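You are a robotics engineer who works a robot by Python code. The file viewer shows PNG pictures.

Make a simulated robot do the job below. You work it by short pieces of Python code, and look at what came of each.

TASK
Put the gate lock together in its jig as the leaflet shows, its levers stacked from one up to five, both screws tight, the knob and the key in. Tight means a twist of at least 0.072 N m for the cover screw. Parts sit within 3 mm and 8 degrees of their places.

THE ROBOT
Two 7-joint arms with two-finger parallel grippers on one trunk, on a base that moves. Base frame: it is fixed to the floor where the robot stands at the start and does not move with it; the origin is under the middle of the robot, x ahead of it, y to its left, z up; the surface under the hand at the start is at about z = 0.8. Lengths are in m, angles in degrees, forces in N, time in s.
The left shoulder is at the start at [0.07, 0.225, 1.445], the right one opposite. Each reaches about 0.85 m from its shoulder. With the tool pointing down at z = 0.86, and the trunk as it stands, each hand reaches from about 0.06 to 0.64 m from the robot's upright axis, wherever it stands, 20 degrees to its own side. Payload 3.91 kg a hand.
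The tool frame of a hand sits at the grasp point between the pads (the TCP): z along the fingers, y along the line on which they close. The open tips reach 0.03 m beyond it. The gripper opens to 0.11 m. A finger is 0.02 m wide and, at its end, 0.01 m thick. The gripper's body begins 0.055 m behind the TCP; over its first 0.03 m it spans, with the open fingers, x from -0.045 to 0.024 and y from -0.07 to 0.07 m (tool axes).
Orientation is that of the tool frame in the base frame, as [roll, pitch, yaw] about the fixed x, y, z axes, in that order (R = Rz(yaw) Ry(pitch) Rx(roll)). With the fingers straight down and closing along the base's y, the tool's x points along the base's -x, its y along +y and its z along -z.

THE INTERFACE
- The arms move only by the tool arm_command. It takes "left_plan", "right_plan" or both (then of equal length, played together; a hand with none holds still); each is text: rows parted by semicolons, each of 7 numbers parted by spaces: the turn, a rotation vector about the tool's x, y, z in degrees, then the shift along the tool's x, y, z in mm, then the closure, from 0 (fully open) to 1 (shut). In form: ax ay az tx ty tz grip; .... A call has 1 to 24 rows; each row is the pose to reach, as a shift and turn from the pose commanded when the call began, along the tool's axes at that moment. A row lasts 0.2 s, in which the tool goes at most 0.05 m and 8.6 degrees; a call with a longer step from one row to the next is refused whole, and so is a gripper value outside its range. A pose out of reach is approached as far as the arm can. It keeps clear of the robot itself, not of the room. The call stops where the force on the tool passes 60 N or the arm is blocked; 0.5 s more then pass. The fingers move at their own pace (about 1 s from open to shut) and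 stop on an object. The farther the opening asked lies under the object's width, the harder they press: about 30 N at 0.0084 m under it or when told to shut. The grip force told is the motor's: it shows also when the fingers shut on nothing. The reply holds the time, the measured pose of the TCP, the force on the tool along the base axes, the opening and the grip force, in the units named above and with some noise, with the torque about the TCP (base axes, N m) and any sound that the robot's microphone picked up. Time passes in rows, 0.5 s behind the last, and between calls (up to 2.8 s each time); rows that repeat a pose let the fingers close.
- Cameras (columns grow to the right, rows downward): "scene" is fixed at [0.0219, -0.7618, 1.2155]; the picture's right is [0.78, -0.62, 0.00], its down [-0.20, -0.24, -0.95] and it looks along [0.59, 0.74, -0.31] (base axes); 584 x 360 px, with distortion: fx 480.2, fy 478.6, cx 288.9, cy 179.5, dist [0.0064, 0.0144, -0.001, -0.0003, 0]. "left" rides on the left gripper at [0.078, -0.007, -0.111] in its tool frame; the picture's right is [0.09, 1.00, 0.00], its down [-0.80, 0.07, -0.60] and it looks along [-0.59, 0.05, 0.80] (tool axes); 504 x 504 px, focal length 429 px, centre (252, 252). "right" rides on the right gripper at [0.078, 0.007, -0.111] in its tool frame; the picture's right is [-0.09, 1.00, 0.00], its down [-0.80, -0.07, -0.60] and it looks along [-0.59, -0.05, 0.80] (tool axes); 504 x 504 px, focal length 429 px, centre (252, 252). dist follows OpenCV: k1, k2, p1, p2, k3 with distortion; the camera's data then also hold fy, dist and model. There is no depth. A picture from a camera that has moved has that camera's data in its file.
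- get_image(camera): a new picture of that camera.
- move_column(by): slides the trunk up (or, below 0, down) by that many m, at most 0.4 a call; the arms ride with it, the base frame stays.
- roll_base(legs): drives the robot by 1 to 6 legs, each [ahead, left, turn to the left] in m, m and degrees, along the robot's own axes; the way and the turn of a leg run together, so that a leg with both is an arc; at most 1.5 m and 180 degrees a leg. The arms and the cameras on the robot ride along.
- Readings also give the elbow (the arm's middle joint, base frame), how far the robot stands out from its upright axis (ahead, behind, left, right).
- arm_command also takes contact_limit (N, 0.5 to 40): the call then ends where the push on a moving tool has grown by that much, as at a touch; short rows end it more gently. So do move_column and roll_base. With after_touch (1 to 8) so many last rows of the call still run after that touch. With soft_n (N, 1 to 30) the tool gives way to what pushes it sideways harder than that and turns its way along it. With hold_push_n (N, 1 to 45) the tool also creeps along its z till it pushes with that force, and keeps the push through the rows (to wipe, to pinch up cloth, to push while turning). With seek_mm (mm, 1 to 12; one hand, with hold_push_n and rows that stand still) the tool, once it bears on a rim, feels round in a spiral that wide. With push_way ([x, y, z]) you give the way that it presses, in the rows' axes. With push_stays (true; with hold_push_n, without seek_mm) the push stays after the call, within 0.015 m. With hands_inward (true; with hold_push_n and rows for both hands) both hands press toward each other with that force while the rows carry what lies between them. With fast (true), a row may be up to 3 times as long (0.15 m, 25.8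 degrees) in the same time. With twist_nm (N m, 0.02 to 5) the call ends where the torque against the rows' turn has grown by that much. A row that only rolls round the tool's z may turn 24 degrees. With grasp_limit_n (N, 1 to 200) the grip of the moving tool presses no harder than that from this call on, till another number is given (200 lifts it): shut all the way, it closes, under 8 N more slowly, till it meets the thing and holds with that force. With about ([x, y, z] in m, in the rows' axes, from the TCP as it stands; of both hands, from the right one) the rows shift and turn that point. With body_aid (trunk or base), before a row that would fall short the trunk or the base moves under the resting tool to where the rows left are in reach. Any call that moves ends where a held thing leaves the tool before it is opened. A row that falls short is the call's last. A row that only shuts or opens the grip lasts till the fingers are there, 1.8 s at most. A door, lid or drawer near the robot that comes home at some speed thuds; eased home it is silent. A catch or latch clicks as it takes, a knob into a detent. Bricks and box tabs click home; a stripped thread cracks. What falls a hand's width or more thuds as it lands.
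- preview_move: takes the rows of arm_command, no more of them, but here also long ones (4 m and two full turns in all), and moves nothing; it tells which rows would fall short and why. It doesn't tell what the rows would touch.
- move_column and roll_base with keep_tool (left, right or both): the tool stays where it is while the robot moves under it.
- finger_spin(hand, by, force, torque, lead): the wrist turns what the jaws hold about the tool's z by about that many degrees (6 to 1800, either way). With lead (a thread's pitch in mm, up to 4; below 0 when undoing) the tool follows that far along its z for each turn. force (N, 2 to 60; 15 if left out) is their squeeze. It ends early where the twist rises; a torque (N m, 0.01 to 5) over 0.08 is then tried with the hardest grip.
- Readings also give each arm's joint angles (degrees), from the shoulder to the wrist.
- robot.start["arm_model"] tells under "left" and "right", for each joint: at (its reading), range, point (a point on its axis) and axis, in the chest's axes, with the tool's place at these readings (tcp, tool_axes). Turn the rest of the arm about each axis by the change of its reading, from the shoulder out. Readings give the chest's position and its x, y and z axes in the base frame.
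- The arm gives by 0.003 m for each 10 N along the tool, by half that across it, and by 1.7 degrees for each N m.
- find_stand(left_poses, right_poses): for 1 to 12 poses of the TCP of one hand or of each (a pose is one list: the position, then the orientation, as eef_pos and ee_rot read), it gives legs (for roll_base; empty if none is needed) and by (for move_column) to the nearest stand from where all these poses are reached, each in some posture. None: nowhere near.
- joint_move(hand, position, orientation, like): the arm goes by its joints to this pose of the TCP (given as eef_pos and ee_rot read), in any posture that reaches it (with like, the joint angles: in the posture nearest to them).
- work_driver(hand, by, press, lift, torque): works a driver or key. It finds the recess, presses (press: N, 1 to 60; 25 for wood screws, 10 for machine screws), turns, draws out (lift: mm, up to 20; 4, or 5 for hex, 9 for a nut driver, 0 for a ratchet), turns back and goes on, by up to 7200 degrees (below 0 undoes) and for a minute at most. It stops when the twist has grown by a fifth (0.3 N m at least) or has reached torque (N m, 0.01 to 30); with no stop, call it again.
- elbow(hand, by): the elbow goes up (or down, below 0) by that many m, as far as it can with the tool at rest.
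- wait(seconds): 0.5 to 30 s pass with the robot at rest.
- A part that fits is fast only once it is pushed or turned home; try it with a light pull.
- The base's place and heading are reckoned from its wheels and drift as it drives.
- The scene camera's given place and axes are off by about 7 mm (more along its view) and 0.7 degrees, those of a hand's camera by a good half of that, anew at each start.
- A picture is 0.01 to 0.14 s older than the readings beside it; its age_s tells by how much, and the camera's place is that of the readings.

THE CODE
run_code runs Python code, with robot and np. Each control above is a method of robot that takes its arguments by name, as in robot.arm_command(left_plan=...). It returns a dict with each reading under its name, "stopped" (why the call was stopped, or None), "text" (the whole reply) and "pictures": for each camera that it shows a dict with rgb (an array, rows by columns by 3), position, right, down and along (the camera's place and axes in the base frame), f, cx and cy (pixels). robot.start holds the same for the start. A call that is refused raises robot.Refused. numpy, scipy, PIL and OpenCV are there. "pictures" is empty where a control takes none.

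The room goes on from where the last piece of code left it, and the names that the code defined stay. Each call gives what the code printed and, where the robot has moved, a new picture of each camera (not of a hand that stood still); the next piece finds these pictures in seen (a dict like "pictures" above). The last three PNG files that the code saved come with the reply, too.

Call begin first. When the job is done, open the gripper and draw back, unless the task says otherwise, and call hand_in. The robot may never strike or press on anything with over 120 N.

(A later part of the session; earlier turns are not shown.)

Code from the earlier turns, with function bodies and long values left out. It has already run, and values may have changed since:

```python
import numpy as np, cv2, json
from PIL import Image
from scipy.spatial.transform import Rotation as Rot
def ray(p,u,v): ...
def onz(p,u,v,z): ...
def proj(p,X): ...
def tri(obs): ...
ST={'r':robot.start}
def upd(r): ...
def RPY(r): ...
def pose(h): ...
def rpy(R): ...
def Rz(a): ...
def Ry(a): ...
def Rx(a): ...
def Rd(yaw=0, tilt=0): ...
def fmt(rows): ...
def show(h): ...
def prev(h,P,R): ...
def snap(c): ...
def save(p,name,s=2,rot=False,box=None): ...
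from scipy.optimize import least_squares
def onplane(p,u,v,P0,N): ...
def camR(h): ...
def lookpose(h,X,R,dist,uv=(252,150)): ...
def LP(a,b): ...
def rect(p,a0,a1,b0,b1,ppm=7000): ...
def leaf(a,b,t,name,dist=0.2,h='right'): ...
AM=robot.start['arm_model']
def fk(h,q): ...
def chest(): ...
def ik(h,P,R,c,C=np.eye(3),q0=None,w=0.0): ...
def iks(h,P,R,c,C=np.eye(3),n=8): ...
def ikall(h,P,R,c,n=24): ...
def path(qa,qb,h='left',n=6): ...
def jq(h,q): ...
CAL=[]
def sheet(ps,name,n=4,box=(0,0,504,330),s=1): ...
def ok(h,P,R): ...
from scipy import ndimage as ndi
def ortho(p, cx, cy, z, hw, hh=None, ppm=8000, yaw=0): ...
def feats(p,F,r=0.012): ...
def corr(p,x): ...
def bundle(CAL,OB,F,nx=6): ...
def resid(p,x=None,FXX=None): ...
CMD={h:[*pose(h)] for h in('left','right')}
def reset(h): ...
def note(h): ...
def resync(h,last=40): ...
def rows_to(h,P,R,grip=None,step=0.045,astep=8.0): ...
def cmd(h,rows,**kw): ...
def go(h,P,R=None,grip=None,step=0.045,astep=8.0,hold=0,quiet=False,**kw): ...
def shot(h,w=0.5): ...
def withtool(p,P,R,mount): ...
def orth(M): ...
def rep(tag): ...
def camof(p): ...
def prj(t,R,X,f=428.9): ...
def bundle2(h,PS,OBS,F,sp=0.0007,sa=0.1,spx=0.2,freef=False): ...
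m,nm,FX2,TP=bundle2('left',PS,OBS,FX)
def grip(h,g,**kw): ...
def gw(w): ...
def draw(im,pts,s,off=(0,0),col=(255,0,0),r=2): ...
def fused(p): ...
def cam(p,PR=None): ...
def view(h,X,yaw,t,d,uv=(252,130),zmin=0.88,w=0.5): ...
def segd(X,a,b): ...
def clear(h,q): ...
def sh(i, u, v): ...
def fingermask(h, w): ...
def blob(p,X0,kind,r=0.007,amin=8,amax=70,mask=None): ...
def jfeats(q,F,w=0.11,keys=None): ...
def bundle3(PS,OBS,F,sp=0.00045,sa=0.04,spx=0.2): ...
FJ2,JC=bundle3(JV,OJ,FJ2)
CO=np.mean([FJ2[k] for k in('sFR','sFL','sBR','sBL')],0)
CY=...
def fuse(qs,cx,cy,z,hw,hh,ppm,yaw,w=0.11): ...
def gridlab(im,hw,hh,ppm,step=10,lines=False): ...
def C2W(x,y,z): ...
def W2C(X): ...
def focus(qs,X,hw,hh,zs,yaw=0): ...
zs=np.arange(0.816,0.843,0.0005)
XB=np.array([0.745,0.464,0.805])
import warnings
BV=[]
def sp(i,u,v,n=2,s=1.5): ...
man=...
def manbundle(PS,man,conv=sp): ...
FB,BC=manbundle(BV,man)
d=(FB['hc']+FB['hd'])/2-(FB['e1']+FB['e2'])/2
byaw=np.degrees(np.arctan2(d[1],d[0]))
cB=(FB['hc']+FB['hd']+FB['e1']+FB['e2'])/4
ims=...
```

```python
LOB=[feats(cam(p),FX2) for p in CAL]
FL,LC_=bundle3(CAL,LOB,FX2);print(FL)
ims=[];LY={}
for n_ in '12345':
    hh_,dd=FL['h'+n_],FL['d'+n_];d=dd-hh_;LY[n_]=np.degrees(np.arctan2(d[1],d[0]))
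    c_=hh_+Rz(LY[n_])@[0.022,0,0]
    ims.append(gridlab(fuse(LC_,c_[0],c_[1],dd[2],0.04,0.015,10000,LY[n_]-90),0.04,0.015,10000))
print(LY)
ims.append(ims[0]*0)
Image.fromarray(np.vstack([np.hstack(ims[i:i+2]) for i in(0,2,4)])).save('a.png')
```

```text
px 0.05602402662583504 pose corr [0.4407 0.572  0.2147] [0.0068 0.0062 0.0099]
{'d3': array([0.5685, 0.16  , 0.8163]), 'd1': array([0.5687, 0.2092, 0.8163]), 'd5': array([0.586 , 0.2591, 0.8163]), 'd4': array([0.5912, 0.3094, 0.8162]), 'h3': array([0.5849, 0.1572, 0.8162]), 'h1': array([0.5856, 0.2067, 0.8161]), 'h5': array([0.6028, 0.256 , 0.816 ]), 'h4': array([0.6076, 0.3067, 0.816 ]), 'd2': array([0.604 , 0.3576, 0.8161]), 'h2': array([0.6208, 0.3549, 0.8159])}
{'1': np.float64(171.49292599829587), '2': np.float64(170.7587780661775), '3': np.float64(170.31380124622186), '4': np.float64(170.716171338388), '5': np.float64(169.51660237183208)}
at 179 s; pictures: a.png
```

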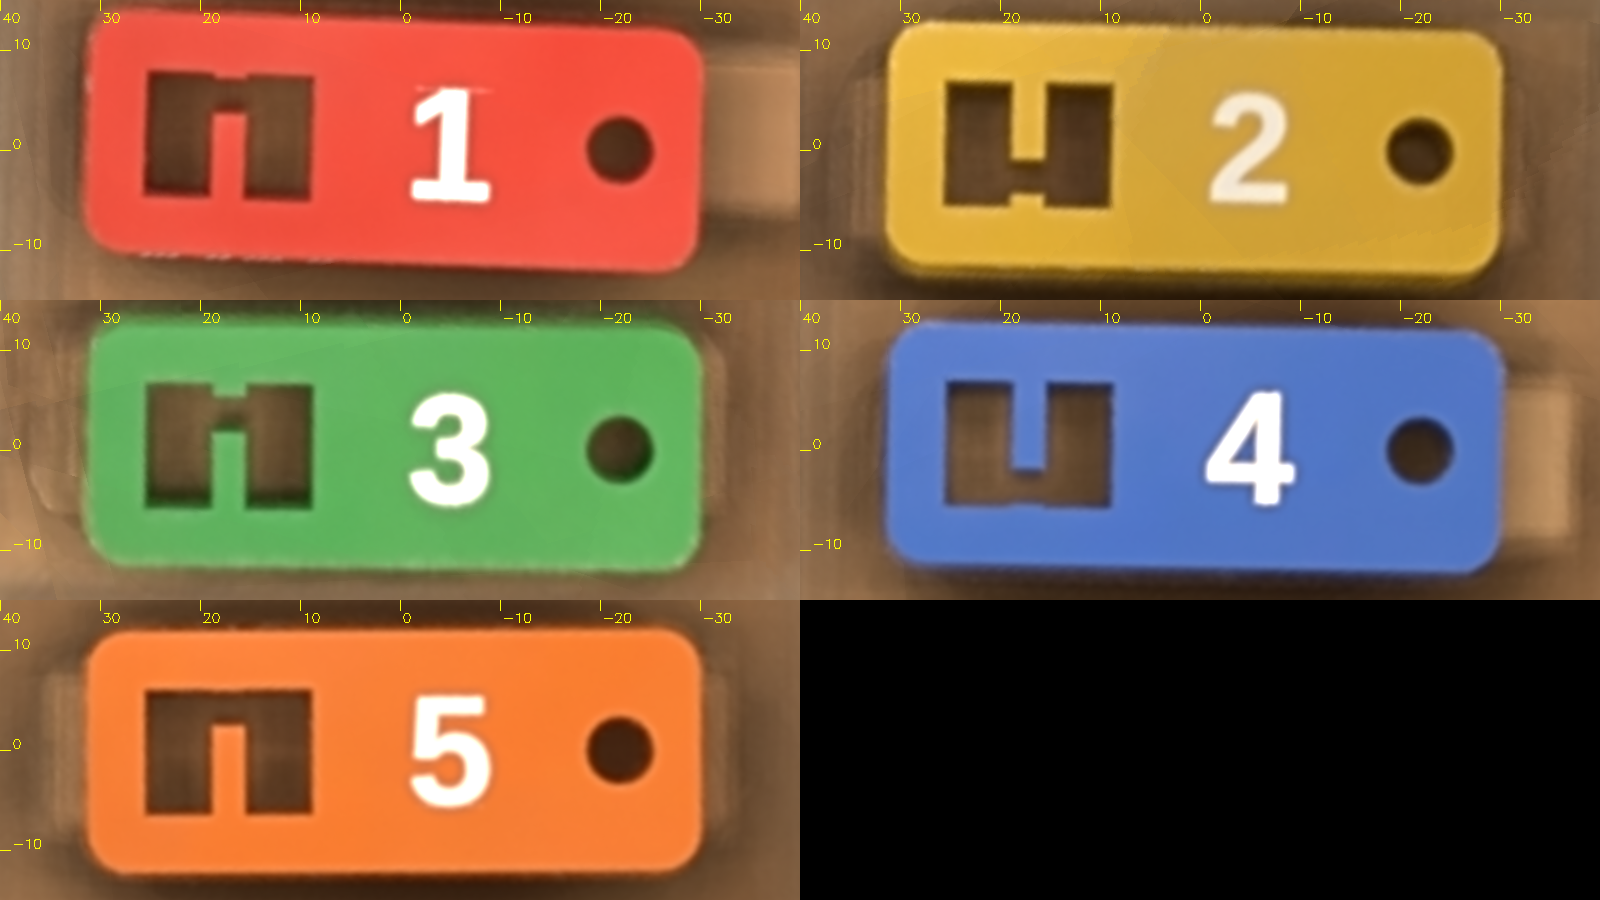

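```python
GRAY=np.array([1,1,1.])/3;BLUE=np.array([0,0,1.]);BRASS=np.array([0.7,0.3,-1.]);STEEL=np.array([-0.5,0,1.])
class Model:
    def __init__(s): s.X=[];s.N=[];s.W=[];s.tag=[]
    def add(s,X,N,w,tag): s.X.append(X);s.N.append(N);s.W.append(w);s.tag.append(tag)
    def seg(s,a,b,n,w,tag='',step=1.0,trim=0.8):
        # n points to the side on which channel w is greater; mm
        a=np.array(a,float);b=np.array(b,float);L=np.linalg.norm(b-a)
        for t in np.linspace(trim,L-trim,max(2,int((L-2*trim)/step)+1)): s.add(a+(b-a)*t/L,np.array(n,float),w,tag)
        return s
    def circ(s,c,r,sign,w,tag='',n=None,a0=0,a1=360):
        n=n or max(12,int(2*np.pi*r/0.8*(a1-a0)/360))
        for a in np.radians(np.linspace(a0,a1,n,endpoint=False)):
            d=np.array([np.cos(a),np.sin(a),0]);s.add(np.array(c,float)+r*d,-sign*d,w,tag)
        return s
    def rect(s,x0,x1,y0,y1,z,sign,w,tag='',step=1.0,trim=0.8,sides='0123'):
        if '0' in sides:s.seg((x0,y0,z),(x0,y1,z),(sign,0,0),w,tag,step,trim)
        if '1' in sides:s.seg((x1,y0,z),(x1,y1,z),(-sign,0,0),w,tag,step,trim)
        if '2' in sides:s.seg((x0,y0,z),(x1,y0,z),(0,sign,0),w,tag,step,trim)
        if '3' in sides:s.seg((x0,y1,z),(x1,y1,z),(0,-sign,0),w,tag,step,trim)
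        return s
    def done(s):
        s.X=np.array(s.X)/1000;s.N=np.array(s.N);s.W=np.array(s.W);s.tag=np.array(s.tag);return s
    def sub(s,f):
        m=Model();k=np.array([f(t) for t in s.tag]);m.X=s.X[k];m.N=s.N[k];m.W=s.W[k];m.tag=s.tag[k];return m
def search(q,Xw,Nw,Wt,W,mask,thr):
    uv=proj(q,Xw);dn=proj(q,Xw+Nw*1e-4)-uv
    # image normal: at right angles to the projected tangent
    Tw=np.cross(Nw,np.where(np.abs(Nw[:,2:3])>0.9,[[1.,0,0]],[[0,0,1.]])) if not hasattr(search,'T') or search.T is None else search.T
    dt=proj(q,Xw+Tw*1e-4)-uv;dt/=np.linalg.norm(dt,axis=1,keepdims=True)
    nn=np.stack([-dt[:,1],dt[:,0]],1);nn*=np.sign((nn*dn).sum(1))[:,None]
    ss=np.arange(-W-1,W+1.01,0.25);img=q['rgb'].astype(np.float32);prof=0
    for o in(-1,0,1):
        G=(uv[:,None]+ss[None,:,None]*nn[:,None]+o*0.8*dt[:,None]).astype(np.float32)
        prof=prof+(cv2.remap(img,G[...,0],G[...,1],cv2.INTER_CUBIC)*Wt[:,None]).sum(2)/3
    g=ndi.gaussian_filter1d(prof,2.0,axis=1,order=1,mode='nearest')*4
    gi=g[:,4:-4]*np.exp(-0.5*(ss[4:-4]/(W*1.2))**2);k=gi.argmax(1)+4;i=np.arange(len(k))
    a,b,c=g[i,k-1],g[i,k],g[i,k+1];den=np.minimum(a-2*b+c,-1e-6)
    off=ss[k]+0.25*np.clip(0.5*(a-c)/den,-1,1);pt=uv+off[:,None]*nn
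    good=(b>thr)&(b>=a)&(b>=c)&(uv.min(1)>W+1)&(uv[:,0]<img.shape[1]-2-W)&(uv[:,1]<img.shape[0]-2-W)
    if mask is not None:
        for o in(-1.5,1.5):
            ii=np.clip(np.round(pt+o*nn),0,503).astype(int);good&=~mask[ii[:,1],ii[:,0]]
    return pt,nn,good
search.T=None
def fitobj(q,M,t0,R0_,sig,Ws=(6,3,2,1.5),mask=None,thr=4,piv=None,spx=0.5):
    # sig: prior sd (mm x3, deg x3) in the object's axes; returns pose and stats
    sig=np.maximum(np.array(sig,float),1e-4);piv=np.zeros(3) if piv is None else np.array(piv);v=np.zeros(6)
    def T(v):
        Rr=Rot.from_rotvec(v[3:],degrees=True).as_matrix();return t0+R0_@(v[:3]/1000+piv-Rr@piv),R0_@Rr
    for W in Ws:
        t,R=T(v);search.T=(M.T@R.T if getattr(M,'T',None) is not None else np.cross(M.N,[0,0,1.])@R.T)
        pt,nn,good=search(q,t+M.X@R.T,M.N@R.T,M.W,W,mask,thr);search.T=None
        if good.sum()<8: return t0,R0_,dict(n=0,rms=9,v=v,sd=sig,e=np.zeros(0),good=good,pt=pt,inl=0)
        def res(v):
            t,R=T(v);return ((proj(q,t+M.X[good]@R.T)-pt[good])*nn[good]).sum(1)
        c=max(0.35,W/5)
        for it in range(8):
            e=res(v);J=np.stack([(res(v+np.eye(6)[j]*1e-3)-e)/1e-3 for j in range(6)],1)
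            w=1/(1+(e/(c if it>1 else 3*c))**2)/spx**2/3;H=J.T@(J*w[:,None])+np.diag(1/sig**2)
            v=v-np.linalg.solve(H,J.T@(w*e)+v/sig**2)
    e=res(v);t,R=T(v)
    return t,R,dict(n=int(good.sum()),inl=int((np.abs(e)<0.6).sum()),rms=round(float(np.median(np.abs(e))*1.48),2),v=v,sd=np.sqrt(np.diag(np.linalg.inv(H))),e=e,good=good,pt=pt)
def overlay(q,items,name,s=3,box=(0,0,504,330)):
    im=cv2.resize(np.ascontiguousarray(q['rgb'][box[1]:box[3],box[0]:box[2]]),None,fx=s,fy=s,interpolation=cv2.INTER_CUBIC)
    for X,col in items: draw(im,np.clip(proj(q,X),-2000,2000),s,box[:2],col,1)
    if name: Image.fromarray(im).save(name)
    return im
CASE=Model()
ZT=835.0
CASE.seg((52,-67,ZT),(52,66,ZT),(1,0,0),GRAY,'wallB',2).seg((-52,-67,ZT),(-52,66,ZT),(-1,0,0),GRAY,'wallF',2).seg((-52,-67,ZT),(52,-67,ZT),(0,-1,0),GRAY,'wallR',2)
for x0,x1 in((-55,-30.5),(-5.5,26.4),(45.4,55)): CASE.rect(x0,x1,67,70,ZT,1,np.array([.5,.5,-.3]),'brass',1.0)
for c,tg in(((12,48),'bA'),((-36,-54),'bB')): CASE.circ((*c,ZT),5.5,1,GRAY,tg+'o').circ((*c,ZT),2.55,-1,GRAY,tg+'i')
CASE.circ((10,6,822.3),11.9,1,GRAY,'ringo').circ((10,6,822.3),9.4,-1,GRAY,'ringi')
for k in('sFL','sBL','sFR','sBR'):
    c=W2C(FJ2[k]);print(k,c);CASE.circ((c[0],c[1],c[2]*1000),3.65,1,BLUE,k,24)
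CASE.rect(28.3,32.3,26,32,827.5,1,GRAY,'guide').rect(39.5,43.5,26,32,827.5,1,GRAY,'guide').rect(39.3,45.8,50,53.4,827.5,1,GRAY,'stop')
CASE.seg((-32.5,-6.7,822.3),(-32.5,22.6,822.3),(-1,0,0),GRAY,'pocket').seg((-34.8,-4.4,822.3),(-34.8,20.3,822.3),(1,0,0),GRAY,'pocket')
CASE.done()
JT=[np.array([CO[0],CO[1],0]),Rz(CY)]
for q in JC:
    t,R,s_=fitobj(q,CASE,*JT,[2,2,2,.3,.3,.3],mask=fingermask('left',0.11),piv=[0,0,0.83]);print(s_['n'],s_['inl'],s_['rms'],np.round(s_['v'],2),np.round(s_['sd'],2))
overlay(JC[4],[(JT[0]+CASE.X@JT[1].T,(255,0,0))],'a.png')
```

```text
sFL [-68.0686  90.9024   0.8165]
sBL [67.9481 91.105   0.8163]
sFR [-67.9592 -90.8123   0.8165]
sBR [ 68.0797 -91.1951   0.8158]
616 612 0.18 [ 0.08 -0.06 -0.12 -0.    0.05  0.04] [0.04 0.04 0.1  0.14 0.09 0.04]
549 524 0.2 [-0.04 -0.06  0.    0.02  0.04  0.06] [0.04 0.04 0.11 0.1  0.11 0.04]
532 517 0.16 [ 0.   -0.14  0.02  0.09 -0.07  0.05] [0.03 0.05 0.13 0.1  0.11 0.04]
564 545 0.19 [-0.05 -0.06  0.09  0.01 -0.13  0.06] [0.04 0.03 0.13 0.1  0.12 0.03]
710 689 0.16 [-0.06  0.05  0.2   0.07 -0.03  0.09] [0.03 0.06 0.12 0.07 0.1  0.04]
687 677 0.15 [ 0.11 -0.07 -0.15  0.02  0.07  0.05] [0.07 0.04 0.16 0.11 0.1  0.05]
713 709 0.25 [ 0.07 -0.01 -0.01 -0.07  0.02  0.07] [0.06 0.04 0.09 0.08 0.06 0.04]
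591 584 0.17 [ 0.17  0.31 -0.31 -0.13 -0.04  0.04] [0.05 0.06 0.12 0.1  0.09 0.06]
575 572 0.2 [ 0.02 -0.13  0.21 -0.12 -0.02  0.04] [0.04 0.08 0.14 0.1  0.1  0.05]
697 692 0.17 [ 0.03  0.    0.02 -0.11 -0.01  0.02] [0.03 0.06 0.11 0.07 0.09 0.04]
at 179 s; pictures: a.png
```

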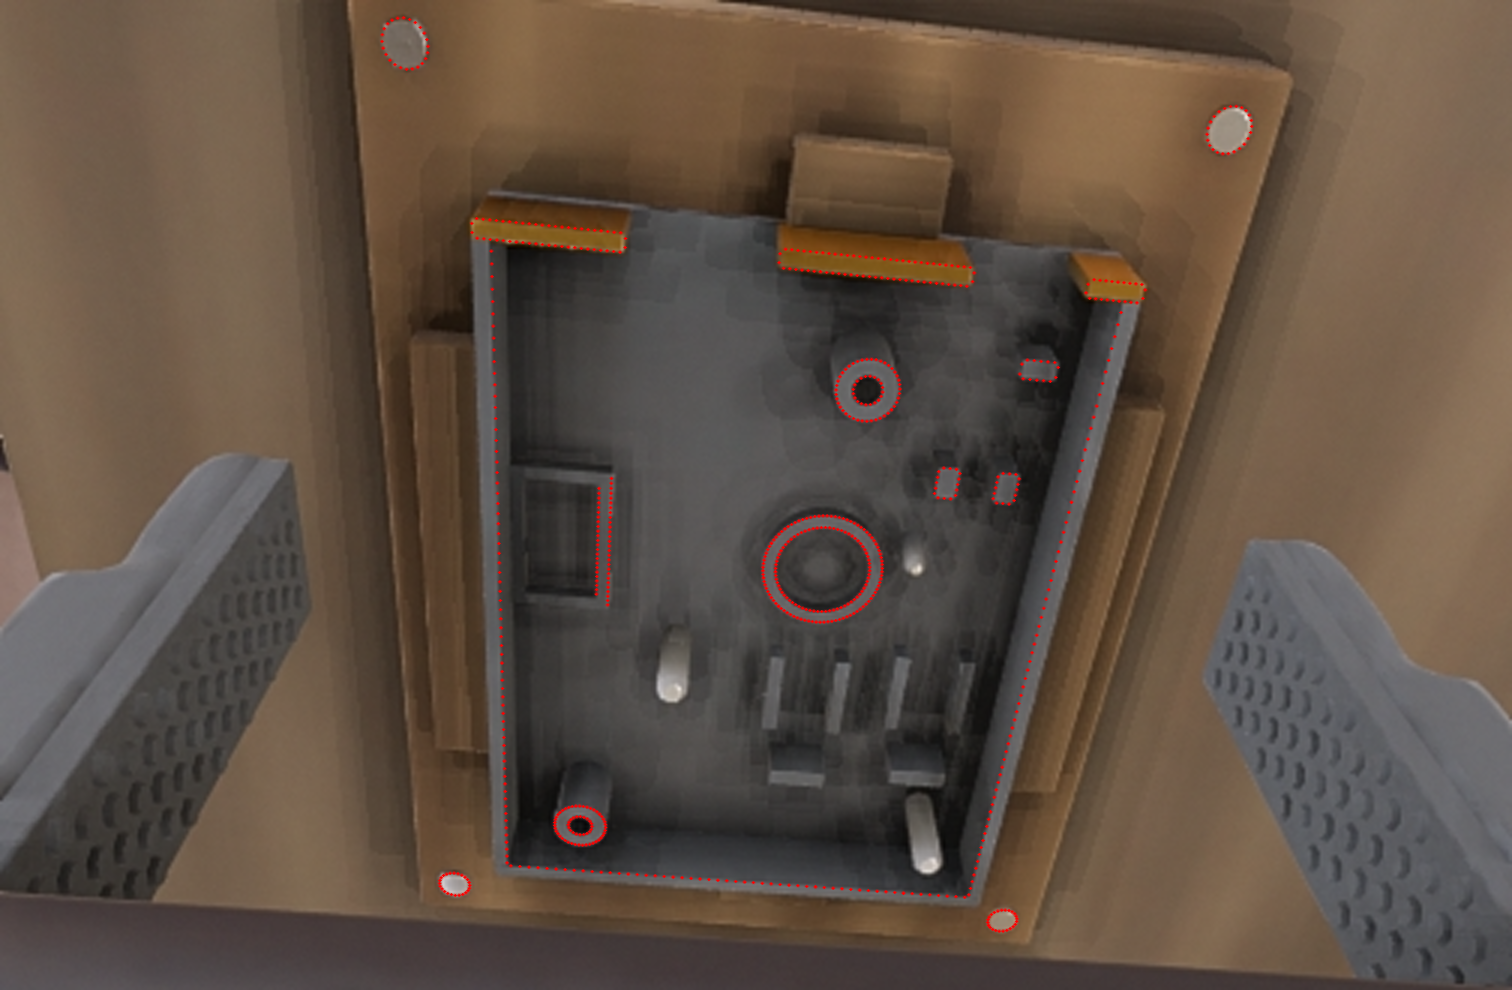

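```python
CY+=0.05;JT=[np.array([CO[0],CO[1],0]),Rz(CY)]
def loc(p,M=None,mask=None,T=None,piv=(0,0,0.83),verbose=False,Ws=(8,4,2,1.5),sig=(1.5,1.5,1.0,.08,.08,.15)):
    M=CASE if M is None else M;T=JT if T is None else T
    q=cam(p);w=p.get('w',ST['all'][p['h']+'_grip_width']);p['w']=w
    mk=fingermask(p['h'],w)
    if mask is not None: mk=mk|mask
    t,R,s_=fitobj(q,M,*T,sig,Ws=Ws,mask=mk,piv=piv)
    A=T[1]@R.T;b=T[0]-A@t
    q2=cam(p,(A@q['P']+b,A@q['R']));q2['st']=s_
    if verbose or s_['inl']<40 or s_['rms']>0.5: print('loc',s_['n'],s_['inl'],s_['rms'],np.round(s_['v'],2),np.round(s_['sd'],2))
    return q2
go('left',[0.66,0.3,0.93],Rd(-100,0),quiet=True)
P=C2W(-18,40,0.915);R=Rd(CY-90)
go('left',P,R,hold=1)
def tst(d,hold=1,w=0.5):
    go('left',CMD['left'][0]+np.array(d)/1000,R,hold=hold,quiet=True);p=shot('left',w);q=loc(p)
    print(d,'err',np.round((q['P']-CMD['left'][0])*1000,2),np.round(Rot.from_matrix(q['R']@R.T).as_rotvec(degrees=True),2),p['q'],ST['all']['clock'])
tst((0,0,0));tst((0,0,0));tst((0,0,0),hold=8)
for i in range(6): tst((0,0,-2))
for d in[(.5,0,0),(.5,0,0),(-.5,0,0),(-.5,0,0),(0,.5,0),(0,.5,0),(0,-.5,0),(0,-.5,0),(0,0,-3),(0,0,-3)]: tst(d)
```

```text
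left pos [0.5655, 0.014, 0.911] rot [179.9, 0.0, 79.9] F [0.1, 0.8, 0.3] T [0.01, -0.06, 0.0] w 0.1099 gf 0.0 t 183.3
(0, 0, 0) err [ 2.29  0.57 -3.9 ] [-0.12 -0.1   0.18] [4.3, 2.7, -30.3, 84.3, -52.1, -84.3, -18.0] 184.2
(0, 0, 0) err [ 2.24  0.52 -3.89] [-0.11 -0.1   0.18] [4.3, 2.7, -30.3, 84.3, -52.1, -84.3, -18.0] 185.2
(0, 0, 0) err [ 2.24  0.53 -3.88] [-0.12 -0.11  0.18] [4.3, 2.7, -30.3, 84.3, -52.1, -84.3, -18.0] 187.6
(0, 0, -2) err [ 2.11  0.23 -2.72] [-0.08 -0.07  0.18] [4.4, 2.8, -30.6, 84.2, -51.9, -84.1, -17.9] 188.9
(0, 0, -2) err [ 1.82 -0.08 -2.59] [-0.07 -0.08  0.21] [4.6, 3.1, -31.0, 83.9, -51.6, -83.6, -17.8] 189.8
(0, 0, -2) err [ 2.17  0.51 -2.61] [-0.09 -0.12  0.18] [4.8, 3.3, -31.3, 83.5, -51.4, -83.2, -17.8] 190.8
(0, 0, -2) err [ 1.26  1.01 -2.1 ] [-0.13 -0.06  0.16] [4.8, 3.6, -31.6, 83.5, -51.2, -82.8, -17.7] 192.0
(0, 0, -2) err [ 2.17  0.63 -1.01] [-0.07 -0.14  0.19] [5.1, 3.6, -31.8, 83.1, -51.0, -82.6, -17.8] 193.0
(0, 0, -2) err [ 2.49  1.1  -1.04] [-0.18 -0.12  0.18] [5.3, 3.9, -32.2, 82.8, -50.7, -82.1, -17.7] 194.0
(0.5, 0, 0) err [ 1.91  1.06 -1.09] [-0.18 -0.11  0.17] [5.3, 3.9, -32.2, 82.8, -50.7, -82.1, -17.7] 195.0
(0.5, 0, 0) err [ 1.86 -0.15 -0.9 ] [-0.12 -0.1   0.17] [5.5, 3.8, -32.3, 82.6, -50.6, -82.1, -17.7] 196.0
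(-0.5, 0, 0) err [ 2.31 -0.08 -0.92] [-0.11 -0.1   0.17] [5.5, 3.8, -32.3, 82.6, -50.6, -82.1, -17.7] 197.0
(-0.5, 0, 0) err [ 2.83 -0.08 -0.91] [-0.12 -0.09  0.17] [5.5, 3.8, -32.3, 82.6, -50.6, -82.1, -17.7] 198.0
(0, 0.5, 0) err [ 2.24  0.38 -0.83] [-0.08 -0.09  0.17] [5.3, 3.9, -32.2, 82.8, -50.8, -82.2, -17.7] 199.0
(0, 0.5, 0) err [ 1.77  0.85 -0.78] [-0.1  -0.04  0.17] [5.1, 4.0, -32.0, 83.0, -50.9, -82.2, -17.7] 200.0
(0, -0.5, 0) err [ 1.82  1.32 -0.75] [-0.09 -0.04  0.17] [5.1, 4.0, -32.0, 83.0, -50.9, -82.2, -17.7] 201.0
(0, -0.5, 0) err [ 1.39  1.32 -0.69] [-0.1  -0.03  0.16] [5.1, 3.9, -32.1, 83.1, -50.8, -82.2, -17.7] 202.0
(0, 0, -3) err [ 1.7   0.53 -1.06] [-0.1  -0.12  0.17] [5.6, 4.2, -32.9, 82.3, -50.2, -81.4, -17.6] 203.2
(0, 0, -3) err [ 1.49  0.43 -1.42] [-0.11 -0.12  0.18] [5.9, 4.6, -33.6, 81.8, -49.6, -80.7, -17.6] 204.3
at 204 s; pictures: scene, left
```

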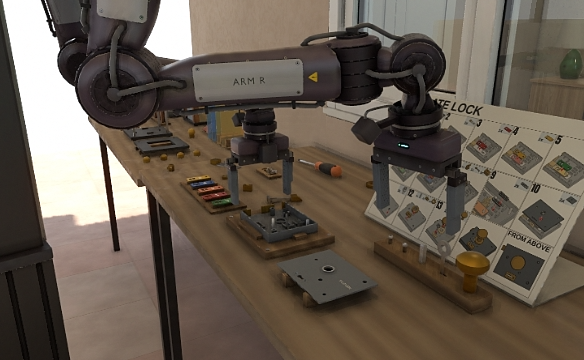

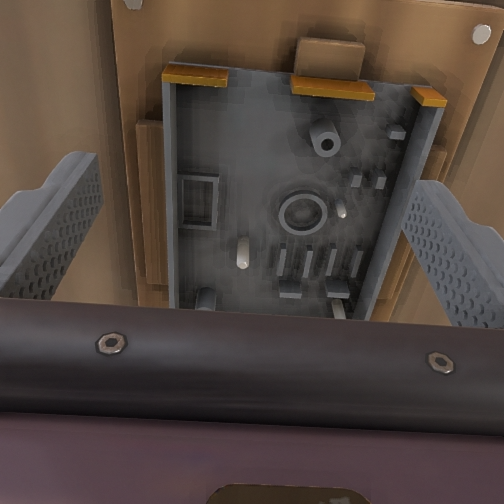

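```python
def rel(h,d,R=None,**kw):
    kw.setdefault('quiet',True);kw.setdefault('hold',1)
    return go(h,CMD[h][0]+np.array(d)/1000,R,**kw)
def force(h,t=1.0):
    r=upd(robot.wait(seconds=t));return np.array(r[h+'_wrist_force'])
grip('left',1.0)
go('left',C2W(12,48,0.872),R,hold=1)
p=shot('left');q=loc(p,verbose=True);print(W2C(q['P']),force('left'))
r=rel('left',(0,0,-10),step=0.001,hold=0,contact_limit=1.5);print(r['text'])
p=shot('left');q=loc(p,verbose=True);print(W2C(q['P']),force('left'))
```

```text
left pos [0.5938, 0.0184, 0.8704] rot [179.9, 0.2, 79.8] F [-0.5, 0.5, 0.3] T [0.03, 0.03, -0.01] w 0.0001 gf 23.1 t 207.3
loc 253 241 0.23 [-0.14 -0.02 -0.17 -0.01 -0.   -0.02] [0.05 0.05 0.13 0.07 0.07 0.04]
[11.4889 50.1744  0.8713] [ 0.   0.5 -0.8]
STOPPED: stopped in row 8 (left hand): the force on the tool changed by as much as was asked; the commanded pose now lies on the row's line, as far along as the tool got
  >> stopped in row 8 (left hand): the force on the tool changed by as much as was asked; the commanded pose now lies on the row's line, as far along as the tool got
clock: 211.0
left_eef_pos: [0.5943, 0.0168, 0.8659]
left_ee_rot: [179.9, 0.2, 79.8]
left_wrist_force: [-0.1, -0.2, -1.0]
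left_torque: [0.0, 0.02, 0.0]
left_grip_width: 0.0001
left_grip_force: 22.5
left_joint angles: [12.9, 5.0, -37.6, 70.7, -44.8, -73.2, -20.2]
left_elbow: [0.3515, 0.239, 1.1567]
right_eef_pos: [0.5505, -0.3818, 0.9811]
right_ee_rot: [-180.0, 7.8, -180.0]
right_wrist_force: [0.1, -0.2, -1.0]
right_torque: [0.0, 0.03, -0.02]
right_grip_width: 0.1098
right_grip_force: 0.0
right_joint angles: [-10.8, -10.9, 29.5, 111.7, 15.2, -90.2, -46.6]
right_elbow: [0.2306, -0.1777, 1.1504]
left joints allow a turn about the tool's z of: [250.0, -150.0]
trunk travel left (down, up): [-0.938, 0.002]
robot x, y, heading: [0.1962, -0.0011, -0.3]
stands out: [0.457, 0.265, 0.314, 0.451]
chest position: [0.1992, -0.0011, 1.4424]
chest axes: [[1.0, -0.0001, -0.0013], [0.0001, 1.0, 0.0003], [0.0013, -0.0003, 1.0]]
stops so far: 2
stopped in row 8 (left hand): the force on the tool changed by as much as was asked; the commanded pose now lies on the row's line, as far along as the tool got
loc 239 225 0.25 [-0.69  0.38  0.37 -0.01  0.   -0.02] [0.05 0.05 0.12 0.07 0.07 0.04]
[11.9874 48.2375  0.8655] [-0.5 -0.7  0.1]
at 212 s; pictures: scene, left
```

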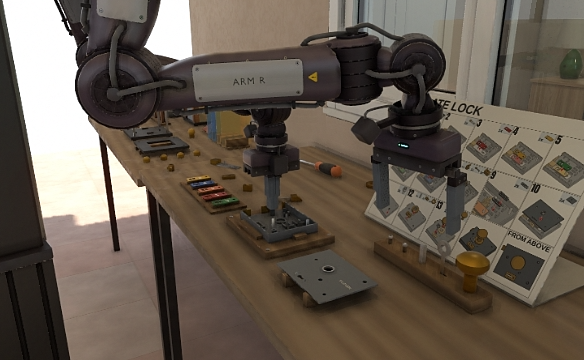

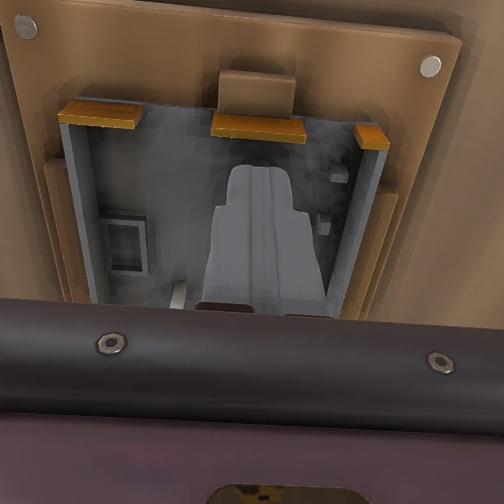

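```python
for i in range(4):
    rel('left',(0,0,-0.6));p=shot('left');q=loc(p);F_=force('left');print(W2C(q['P']),F_)
    if F_[2]>4:break
rel('left',(0,0,40));grip('left',0)
```

```text
[12.4314 47.603   0.8652] [-0.5  0.9  4.1]
at 218 s; pictures: scene, left
```

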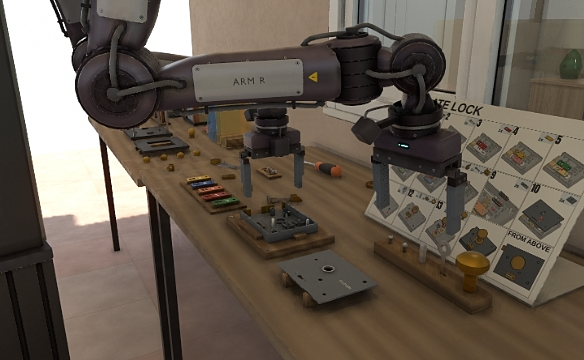

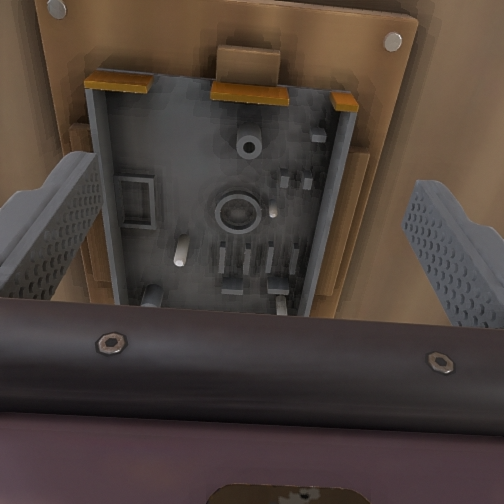

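```python
TIP=0.0303
reset('right')
if ok('right',[0.56,-0.42,1.12],Rd(-10,35)): go('right',[0.56,-0.42,1.12],Rd(-10,35))
print(ST['all']['right_joint angles'])
go('left',[0.64,0.2,0.99],Rd(-80,3),quiet=True)
def column(by,**kw):
    c0=np.array(ST['all']['chest position']);r=upd(robot.move_column(by=by,**kw));print(r['stopped'],r['chest position'],r['trunk travel left (down, up)'])
    upd(robot.wait(seconds=0.5))
    for h in('left','right'): reset(h)
column(-0.07)
BOLT=Model()
BOLT.seg((-53.2,12,2),(29,12,2),(0,-1,0),BLUE,'plate').seg((-53.2,-12,2),(29,-12,2),(0,1,0),BLUE,'plate').seg((-53.2,-12,2),(-53.2,12,2),(1,0,0),BLUE,'end')
BOLT.rect(-43.9,-27.7,-3.45,3.45,2,-1,BLUE,'slot',0.7)
BOLT.rect(29.3,53.3,-12,12,13.3,1,BRASS,'head',0.7)
BOLT.done()
TB=[np.array([cB[0],cB[1],0.7996]),Rz(byaw)]
for q in BC:
    t,R_,s_=fitobj(q,BOLT,*TB,[2,2,2,.1,.1,1],mask=fingermask('left',0.11));print(s_['n'],s_['inl'],s_['rms'],np.round(s_['v'],2),np.round(s_['sd'],2))
GB=TB[0]+TB[1]@[0.035,0,0]
Rg=Rd(byaw-180)
print(GB,ok('left',[GB[0],GB[1],0.834],Rg))
go('left',[GB[0],GB[1],0.88],Rg,grip=gw(0.045),hold=2)
p=shot('left');q=cam(p);t,R_,s_=fitobj(q,BOLT,*TB,[2,2,2,.1,.1,1],Ws=(8,4,2,1.5),mask=fingermask('left',0.045));print(s_['n'],s_['inl'],s_['rms'],np.round(s_['v'],2),np.round(s_['sd'],2))
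overlay(q,[(t+BOLT.X@R_.T,(255,0,0))],'a.png')
```

```text
>> the right upper arm leant on something, up to 12 N
right pos [0.5588, -0.4197, 1.1175] rot [-179.9, 35.2, 170.0] F [0.5, 0.1, -0.7] T [-0.04, 0.01, 0.01] w 0.1098 gf 0.1 t 219.9
[0.7, -11.2, 32.7, 128.3, 82.9, -94.8, -107.4]
the arm was blocked (arm near the robot's body); the commanded pose is now the measured one [0.1988, -0.0011, 1.4314] [-0.926, 0.014]
306 299 0.25 [ 0.08 -0.33 -0.99 -0.02  0.04  0.04] [0.06 0.06 0.21 0.1  0.1  0.06]
278 272 0.18 [-0.06 -0.07 -0.32 -0.04  0.    0.11] [0.05 0.09 0.22 0.1  0.1  0.07]
329 329 0.15 [ 0.47  0.39  0.45 -0.02  0.01 -0.01] [0.08 0.04 0.24 0.1  0.09 0.05]
302 300 0.29 [ 0.33 -0.02  0.15  0.02  0.   -0.22] [0.08 0.06 0.25 0.1  0.09 0.06]
left hand would fall short: row 8 (row 8: joint 4 at its end (1 is at the shoulder); short by 0.022 m and 0.0 degrees; the last pose is in reach with the trunk moved by -0.15 m; with body_aid the robot looks for a place from which the rows are in reach)
[0.7374 0.4942 0.7996] False
left pos [0.7364, 0.4923, 0.8761] rot [-179.9, -0.1, 106.4] F [0.3, 0.2, -0.1] T [0.02, -0.04, -0.03] w 0.0443 gf 0.0 t 226.6
309 305 0.24 [ 0.9   0.41 -0.01 -0.    0.   -0.15] [0.16 0.03 0.28 0.1  0.09 0.06]
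at 227 s; pictures: scene, right, left, a.png
```

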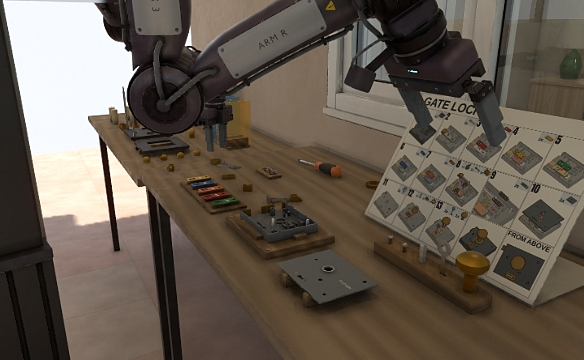

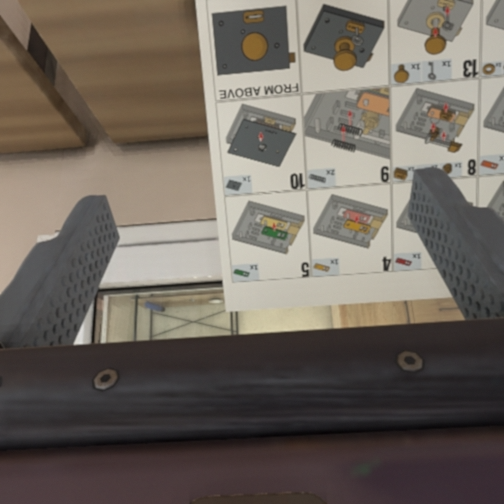

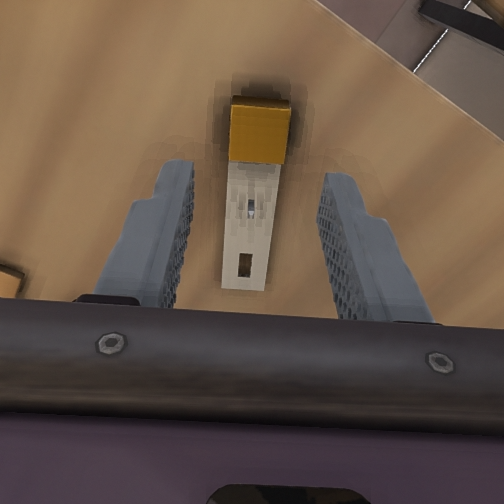

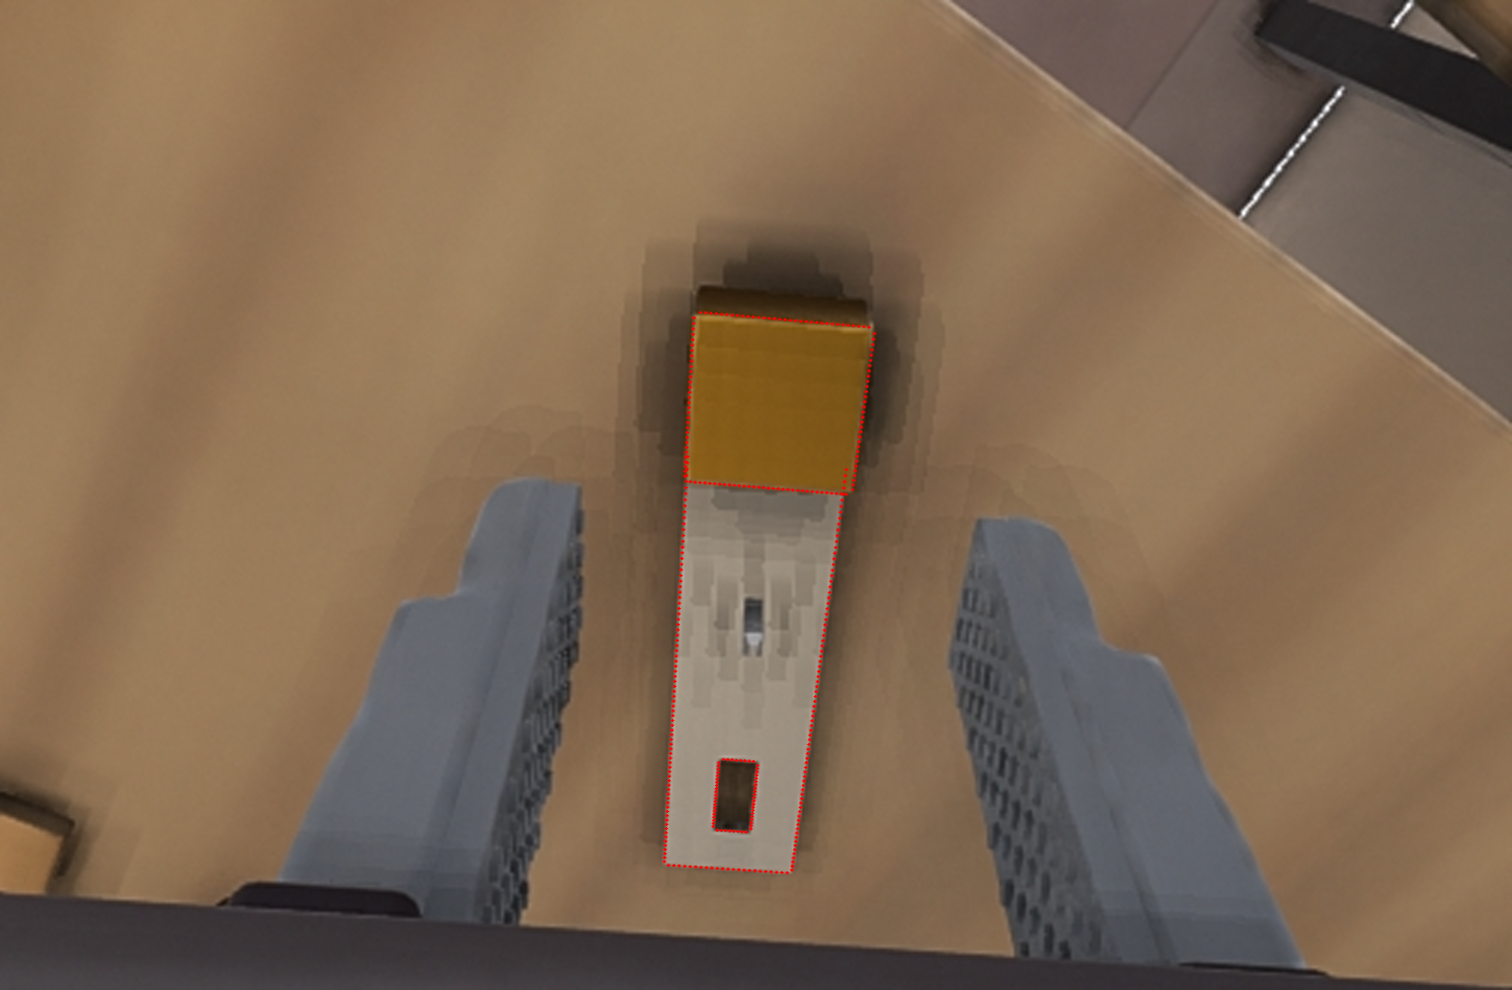

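```python
def ikj2(h,P,R,j2,q0=None,c=None):
    c_,C=chest();c=c_ if c is None else c
    rg=np.array(AM[h]['range']);Pl=C.T@(np.array(P)-c);Rl=C.T@R
    q0=np.array(ST['all'][h+'_joint angles']) if q0 is None else np.array(q0,float)
    def f(q):
        p,r,_,_=fk(h,q);return np.r_[(p-Pl)*1000,Rot.from_matrix(Rl.T@r).as_rotvec()*300,0.3*(q[1]-j2)]
    s=least_squares(f,np.clip(q0,rg[:,0]+.1,rg[:,1]-.1),bounds=(rg[:,0],rg[:,1]),max_nfev=100)
    return np.round(s.x,1),round(np.linalg.norm(s.fun[:6]),2)
print(ST['all']['right_joint angles'],ST['all']['right_elbow'],ST['all']['left_joint angles'])
P,R=pose('right')
for j2 in(-5,0,10,20,30): 
    q,er=ikj2('right',P,R,j2);print(q,er,fk('right',q)[2][3]+chest()[0])
r=upd(robot.elbow(hand='right',by=0.02));print(r['text'])
```

```text
[0.8, -11.4, 32.8, 128.3, 83.3, -94.7, -108.0] [0.2913, -0.1767, 1.1329] [37.0, 21.9, 18.8, 26.0, -13.0, -67.5, -89.8]
[   0.5  -10.7   31.9  128.    84.   -94.6 -107.6] 0.36 [ 0.2861 -0.181   1.1343]
[   0.3  -10.5   31.7  128.    84.   -94.8 -107.4] 0.66 [ 0.2851 -0.182   1.134 ]
[   0.1  -10.1   31.4  128.    84.   -95.  -106.9] 1.25 [ 0.2842 -0.184   1.1337]
[  -0.2   -9.7   31.1  128.    84.   -95.2 -106.4] 1.84 [ 0.2827 -0.1859  1.1333]
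[  -0.5   -9.3   30.8  128.    84.   -95.4 -105.9] 2.42 [ 0.2812 -0.1879  1.133 ]
clock: 227.6
left_eef_pos: [0.7365, 0.4923, 0.8761]
left_ee_rot: [-179.9, -0.1, 106.4]
left_wrist_force: [0.2, 1.0, -0.5]
left_torque: [-0.01, 0.01, -0.03]
left_grip_width: 0.0443
left_grip_force: 0.1
left_joint angles: [37.0, 21.9, 18.8, 26.0, -13.0, -67.5, -89.8]
left_elbow: [0.4494, 0.3432, 1.2212]
right_eef_pos: [0.5587, -0.4191, 1.1059]
right_ee_rot: [-179.9, 35.1, 170.0]
right_wrist_force: [0.4, -0.3, -0.1]
right_torque: [-0.04, -0.02, -0.01]
right_grip_width: 0.1098
right_grip_force: 0.0
right_joint angles: [0.8, -11.4, 32.8, 128.3, 83.3, -94.7, -108.0]
right_elbow: [0.2913, -0.1767, 1.1329]
trunk travel left (down, up): [-0.926, 0.014]
robot x, y, heading: [0.1962, -0.0011, -0.3]
stands out: [0.601, 0.265, 0.593, 0.489]
chest position: [0.199, -0.0007, 1.4313]
chest axes: [[1.0, -0.0001, -0.0016], [0.0001, 1.0, -0.0004], [0.0016, 0.0004, 1.0]]
stops so far: 3
at 228 s; pictures: scene
```

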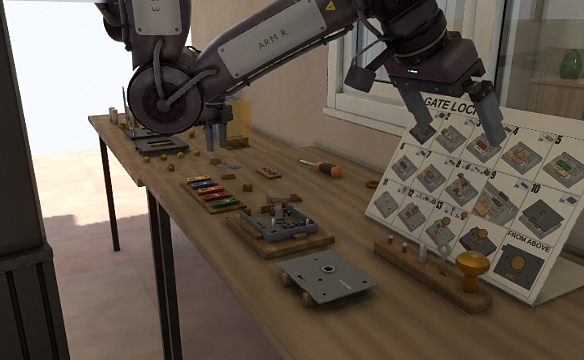

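```python
for q in [[10,15,5,105,0,-85,0],[10,20,10,100,0,-80,0],[15,20,0,95,0,-80,0],[10,18,0,105,0,-80,0]]:
    c,C=chest();P,R,pts,_=fk('right',q);print(q,c+C@P,rpy(C@R),c+C@pts[3])
q0=np.array(ST['all']['right_joint angles']);QPARK=np.array([8,18,5,108,0,-82,0.])
path(q0,QPARK,'right')
```

```text
[10, 15, 5, 105, 0, -85, 0] [ 0.7619 -0.368   1.1315] [-163.9073   30.6092 -179.3842] [ 0.336  -0.3058  1.1493]
[10, 20, 10, 100, 0, -80, 0] [ 0.7623 -0.4478  1.1294] [-159.1452   32.1786  177.528 ] [ 0.3343 -0.3323  1.1578]
[15, 20, 0, 95, 0, -80, 0] [ 0.7959 -0.3879  1.1137] [-157.8122   29.0348 -174.1984] [ 0.3584 -0.329   1.1637]
[10, 18, 0, 105, 0, -80, 0] [ 0.7782 -0.3495  1.1366] [-158.5791   33.6151 -170.989 ] [ 0.3354 -0.3191  1.1533]
[   1.  -11.   33.  128.   83.  -95. -108.] [ 0.56 -0.42  1.11] z [ 0.57 -0.1  -0.82] elbow [ 0.29 -0.18  1.13]
[  2.  -6.  27. 124.  67. -92. -86.] [ 0.6  -0.43  1.12] z [ 0.54 -0.14 -0.83] elbow [ 0.3  -0.21  1.13]
[  4.   0.  22. 120.  50. -90. -65.] [ 0.65 -0.44  1.14] z [ 0.52 -0.2  -0.83] elbow [ 0.3  -0.24  1.13]
[  5.   6.  16. 116.  33. -87. -43.] [ 0.69 -0.43  1.16] z [ 0.53 -0.25 -0.81] elbow [ 0.31 -0.26  1.14]
[  7.  12.  11. 112.  17. -85. -22.] [ 0.73 -0.41  1.16] z [ 0.54 -0.29 -0.79] elbow [ 0.32 -0.29  1.14]
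[  8.  18.   5. 108.   0. -82.   0.] [ 0.76 -0.38  1.15] z [ 0.55 -0.31 -0.77] elbow [ 0.33 -0.32  1.15]
at 228 s; pictures: none, as the robot has not moved
```

```python
QPARK=np.array([-12,20,18,118,0,-80,0.])
path(q0,QPARK,'right')
jq('right',QPARK);reset('right')
rel('left',(0,0,30))
column(-0.065,keep_tool='left')
print(ST['all']['left_joint angles'],ST['all']['right_eef_pos'],ok('left',[GB[0],GB[1],0.832],Rg))
```

```text
[   1.  -11.   33.  128.   83.  -95. -108.] [ 0.56 -0.42  1.11] z [ 0.57 -0.1  -0.82] elbow [ 0.29 -0.18  1.13]
[ -2.  -5.  30. 126.  67. -92. -86.] [ 0.57 -0.45  1.12] z [ 0.49 -0.19 -0.85] elbow [ 0.27 -0.21  1.13]
[ -4.   1.  27. 124.  50. -89. -65.] [ 0.59 -0.47  1.13] z [ 0.44 -0.29 -0.85] elbow [ 0.26 -0.24  1.13]
[ -7.   7.  24. 122.  33. -86. -43.] [ 0.61 -0.48  1.13] z [ 0.42 -0.37 -0.83] elbow [ 0.25 -0.27  1.13]
[ -9.  14.  21. 120.  17. -83. -22.] [ 0.63 -0.48  1.13] z [ 0.42 -0.43 -0.8 ] elbow [ 0.24 -0.3   1.14]
[-12.  20.  18. 118.   0. -80.   0.] [ 0.65 -0.46  1.11] z [ 0.43 -0.45 -0.78] elbow [ 0.23 -0.33  1.15]
None [-12.2, 19.6, 18.4, 118.2, 0.1, -80.0, -0.5] [0.6495, -0.4632, 1.1126]
None [0.1993, -0.0006, 1.3671] [-0.861, 0.079]
[29.9, 17.8, 26.8, 53.7, -17.4, -87.9, -88.0] [0.6502, -0.4633, 1.0485] True
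at 234 s; pictures: scene, right, left
```

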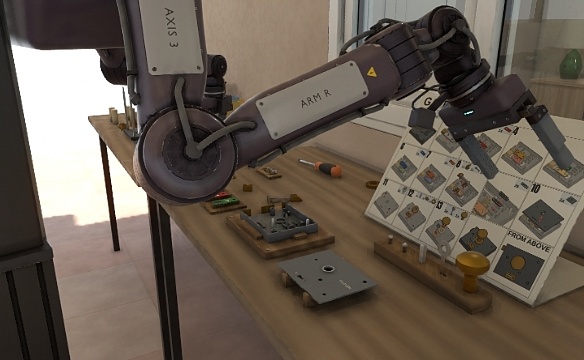

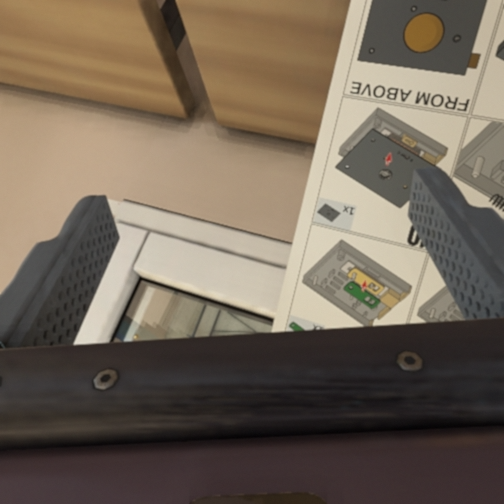

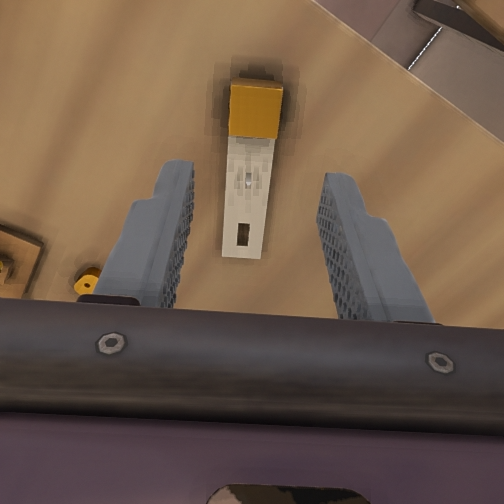

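```python
def servo(h,locf,P,R,tol=0.4,ztol=0.7,atol=0.25,n=8,gain=1.0,verbose=True,point=None,w=0):
    # point: a place in the tool frame (m) that is to be brought to P
    pt=np.zeros(3) if point is None else np.array(point)
    for i in range(n+1):
        p=shot(h,w);q=locf(p)
        if q['st']['inl']<25: print('lost');return q,False
        rv=Rot.from_matrix(R@q['R'].T).as_rotvec(degrees=True);e=(np.array(P)-(q['P']+q['R']@pt))*1000
        if verbose: print('  servo',np.round(e,2),np.round(rv,2),q['st']['inl'],q['st']['rms'])
        if np.hypot(*e[:2])<tol and abs(e[2])<ztol and np.abs(rv).max()<atol: return q,True
        if i==n:break
        if np.abs(rv).max()<atol*0.7: rv=rv*0
        dR=Rot.from_rotvec(rv,degrees=True).as_matrix()
        d=e-(dR@q['R']@pt-q['R']@pt)*1000
        if abs(d[2])<ztol*0.6:d[2]=0
        r=rel(h,d*gain,dR@CMD[h][1],hold=2,step=0.01)
        if r['stopped'] or r['short']:break
    return q,False
lb=lambda p:loc(p,BOLT,T=TB,piv=(0,0,0),sig=(2,2,1,.08,.08,.5))
go('left',[GB[0],GB[1],0.852],Rg,hold=2,quiet=True)
q,okk=servo('left',lb,[GB[0],GB[1],0.850],Rg,tol=0.8,ztol=1.5)
rel('left',(0,0,-14),step=0.004,contact_limit=5)
q,okk=servo('left',lb,[GB[0],GB[1],0.7996+0.004+TIP],Rg,tol=0.6)
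overlay(q,[(TB[0]+BOLT.X@TB[1].T,(255,0,0))],'a.png');show('left')
```

```text
loc 0 0 9 [-0.    2.72  0.03 -0.   -0.    0.04] [2.   2.   1.   0.08 0.08 0.5 ]
lost
loc 0 0 9 [ 0.    0.33  0.   -0.    0.   -0.02] [2.   2.   1.   0.08 0.08 0.5 ]
lost
left pos [0.7396, 0.4954, 0.8357] rot [-179.9, 0.1, 106.8] F [0.4, 0.1, 0.2] T [0.03, -0.01, 0.0] w 0.0443 gf 0.2 t 236.2
at 236 s; pictures: scene, left, a.png
```

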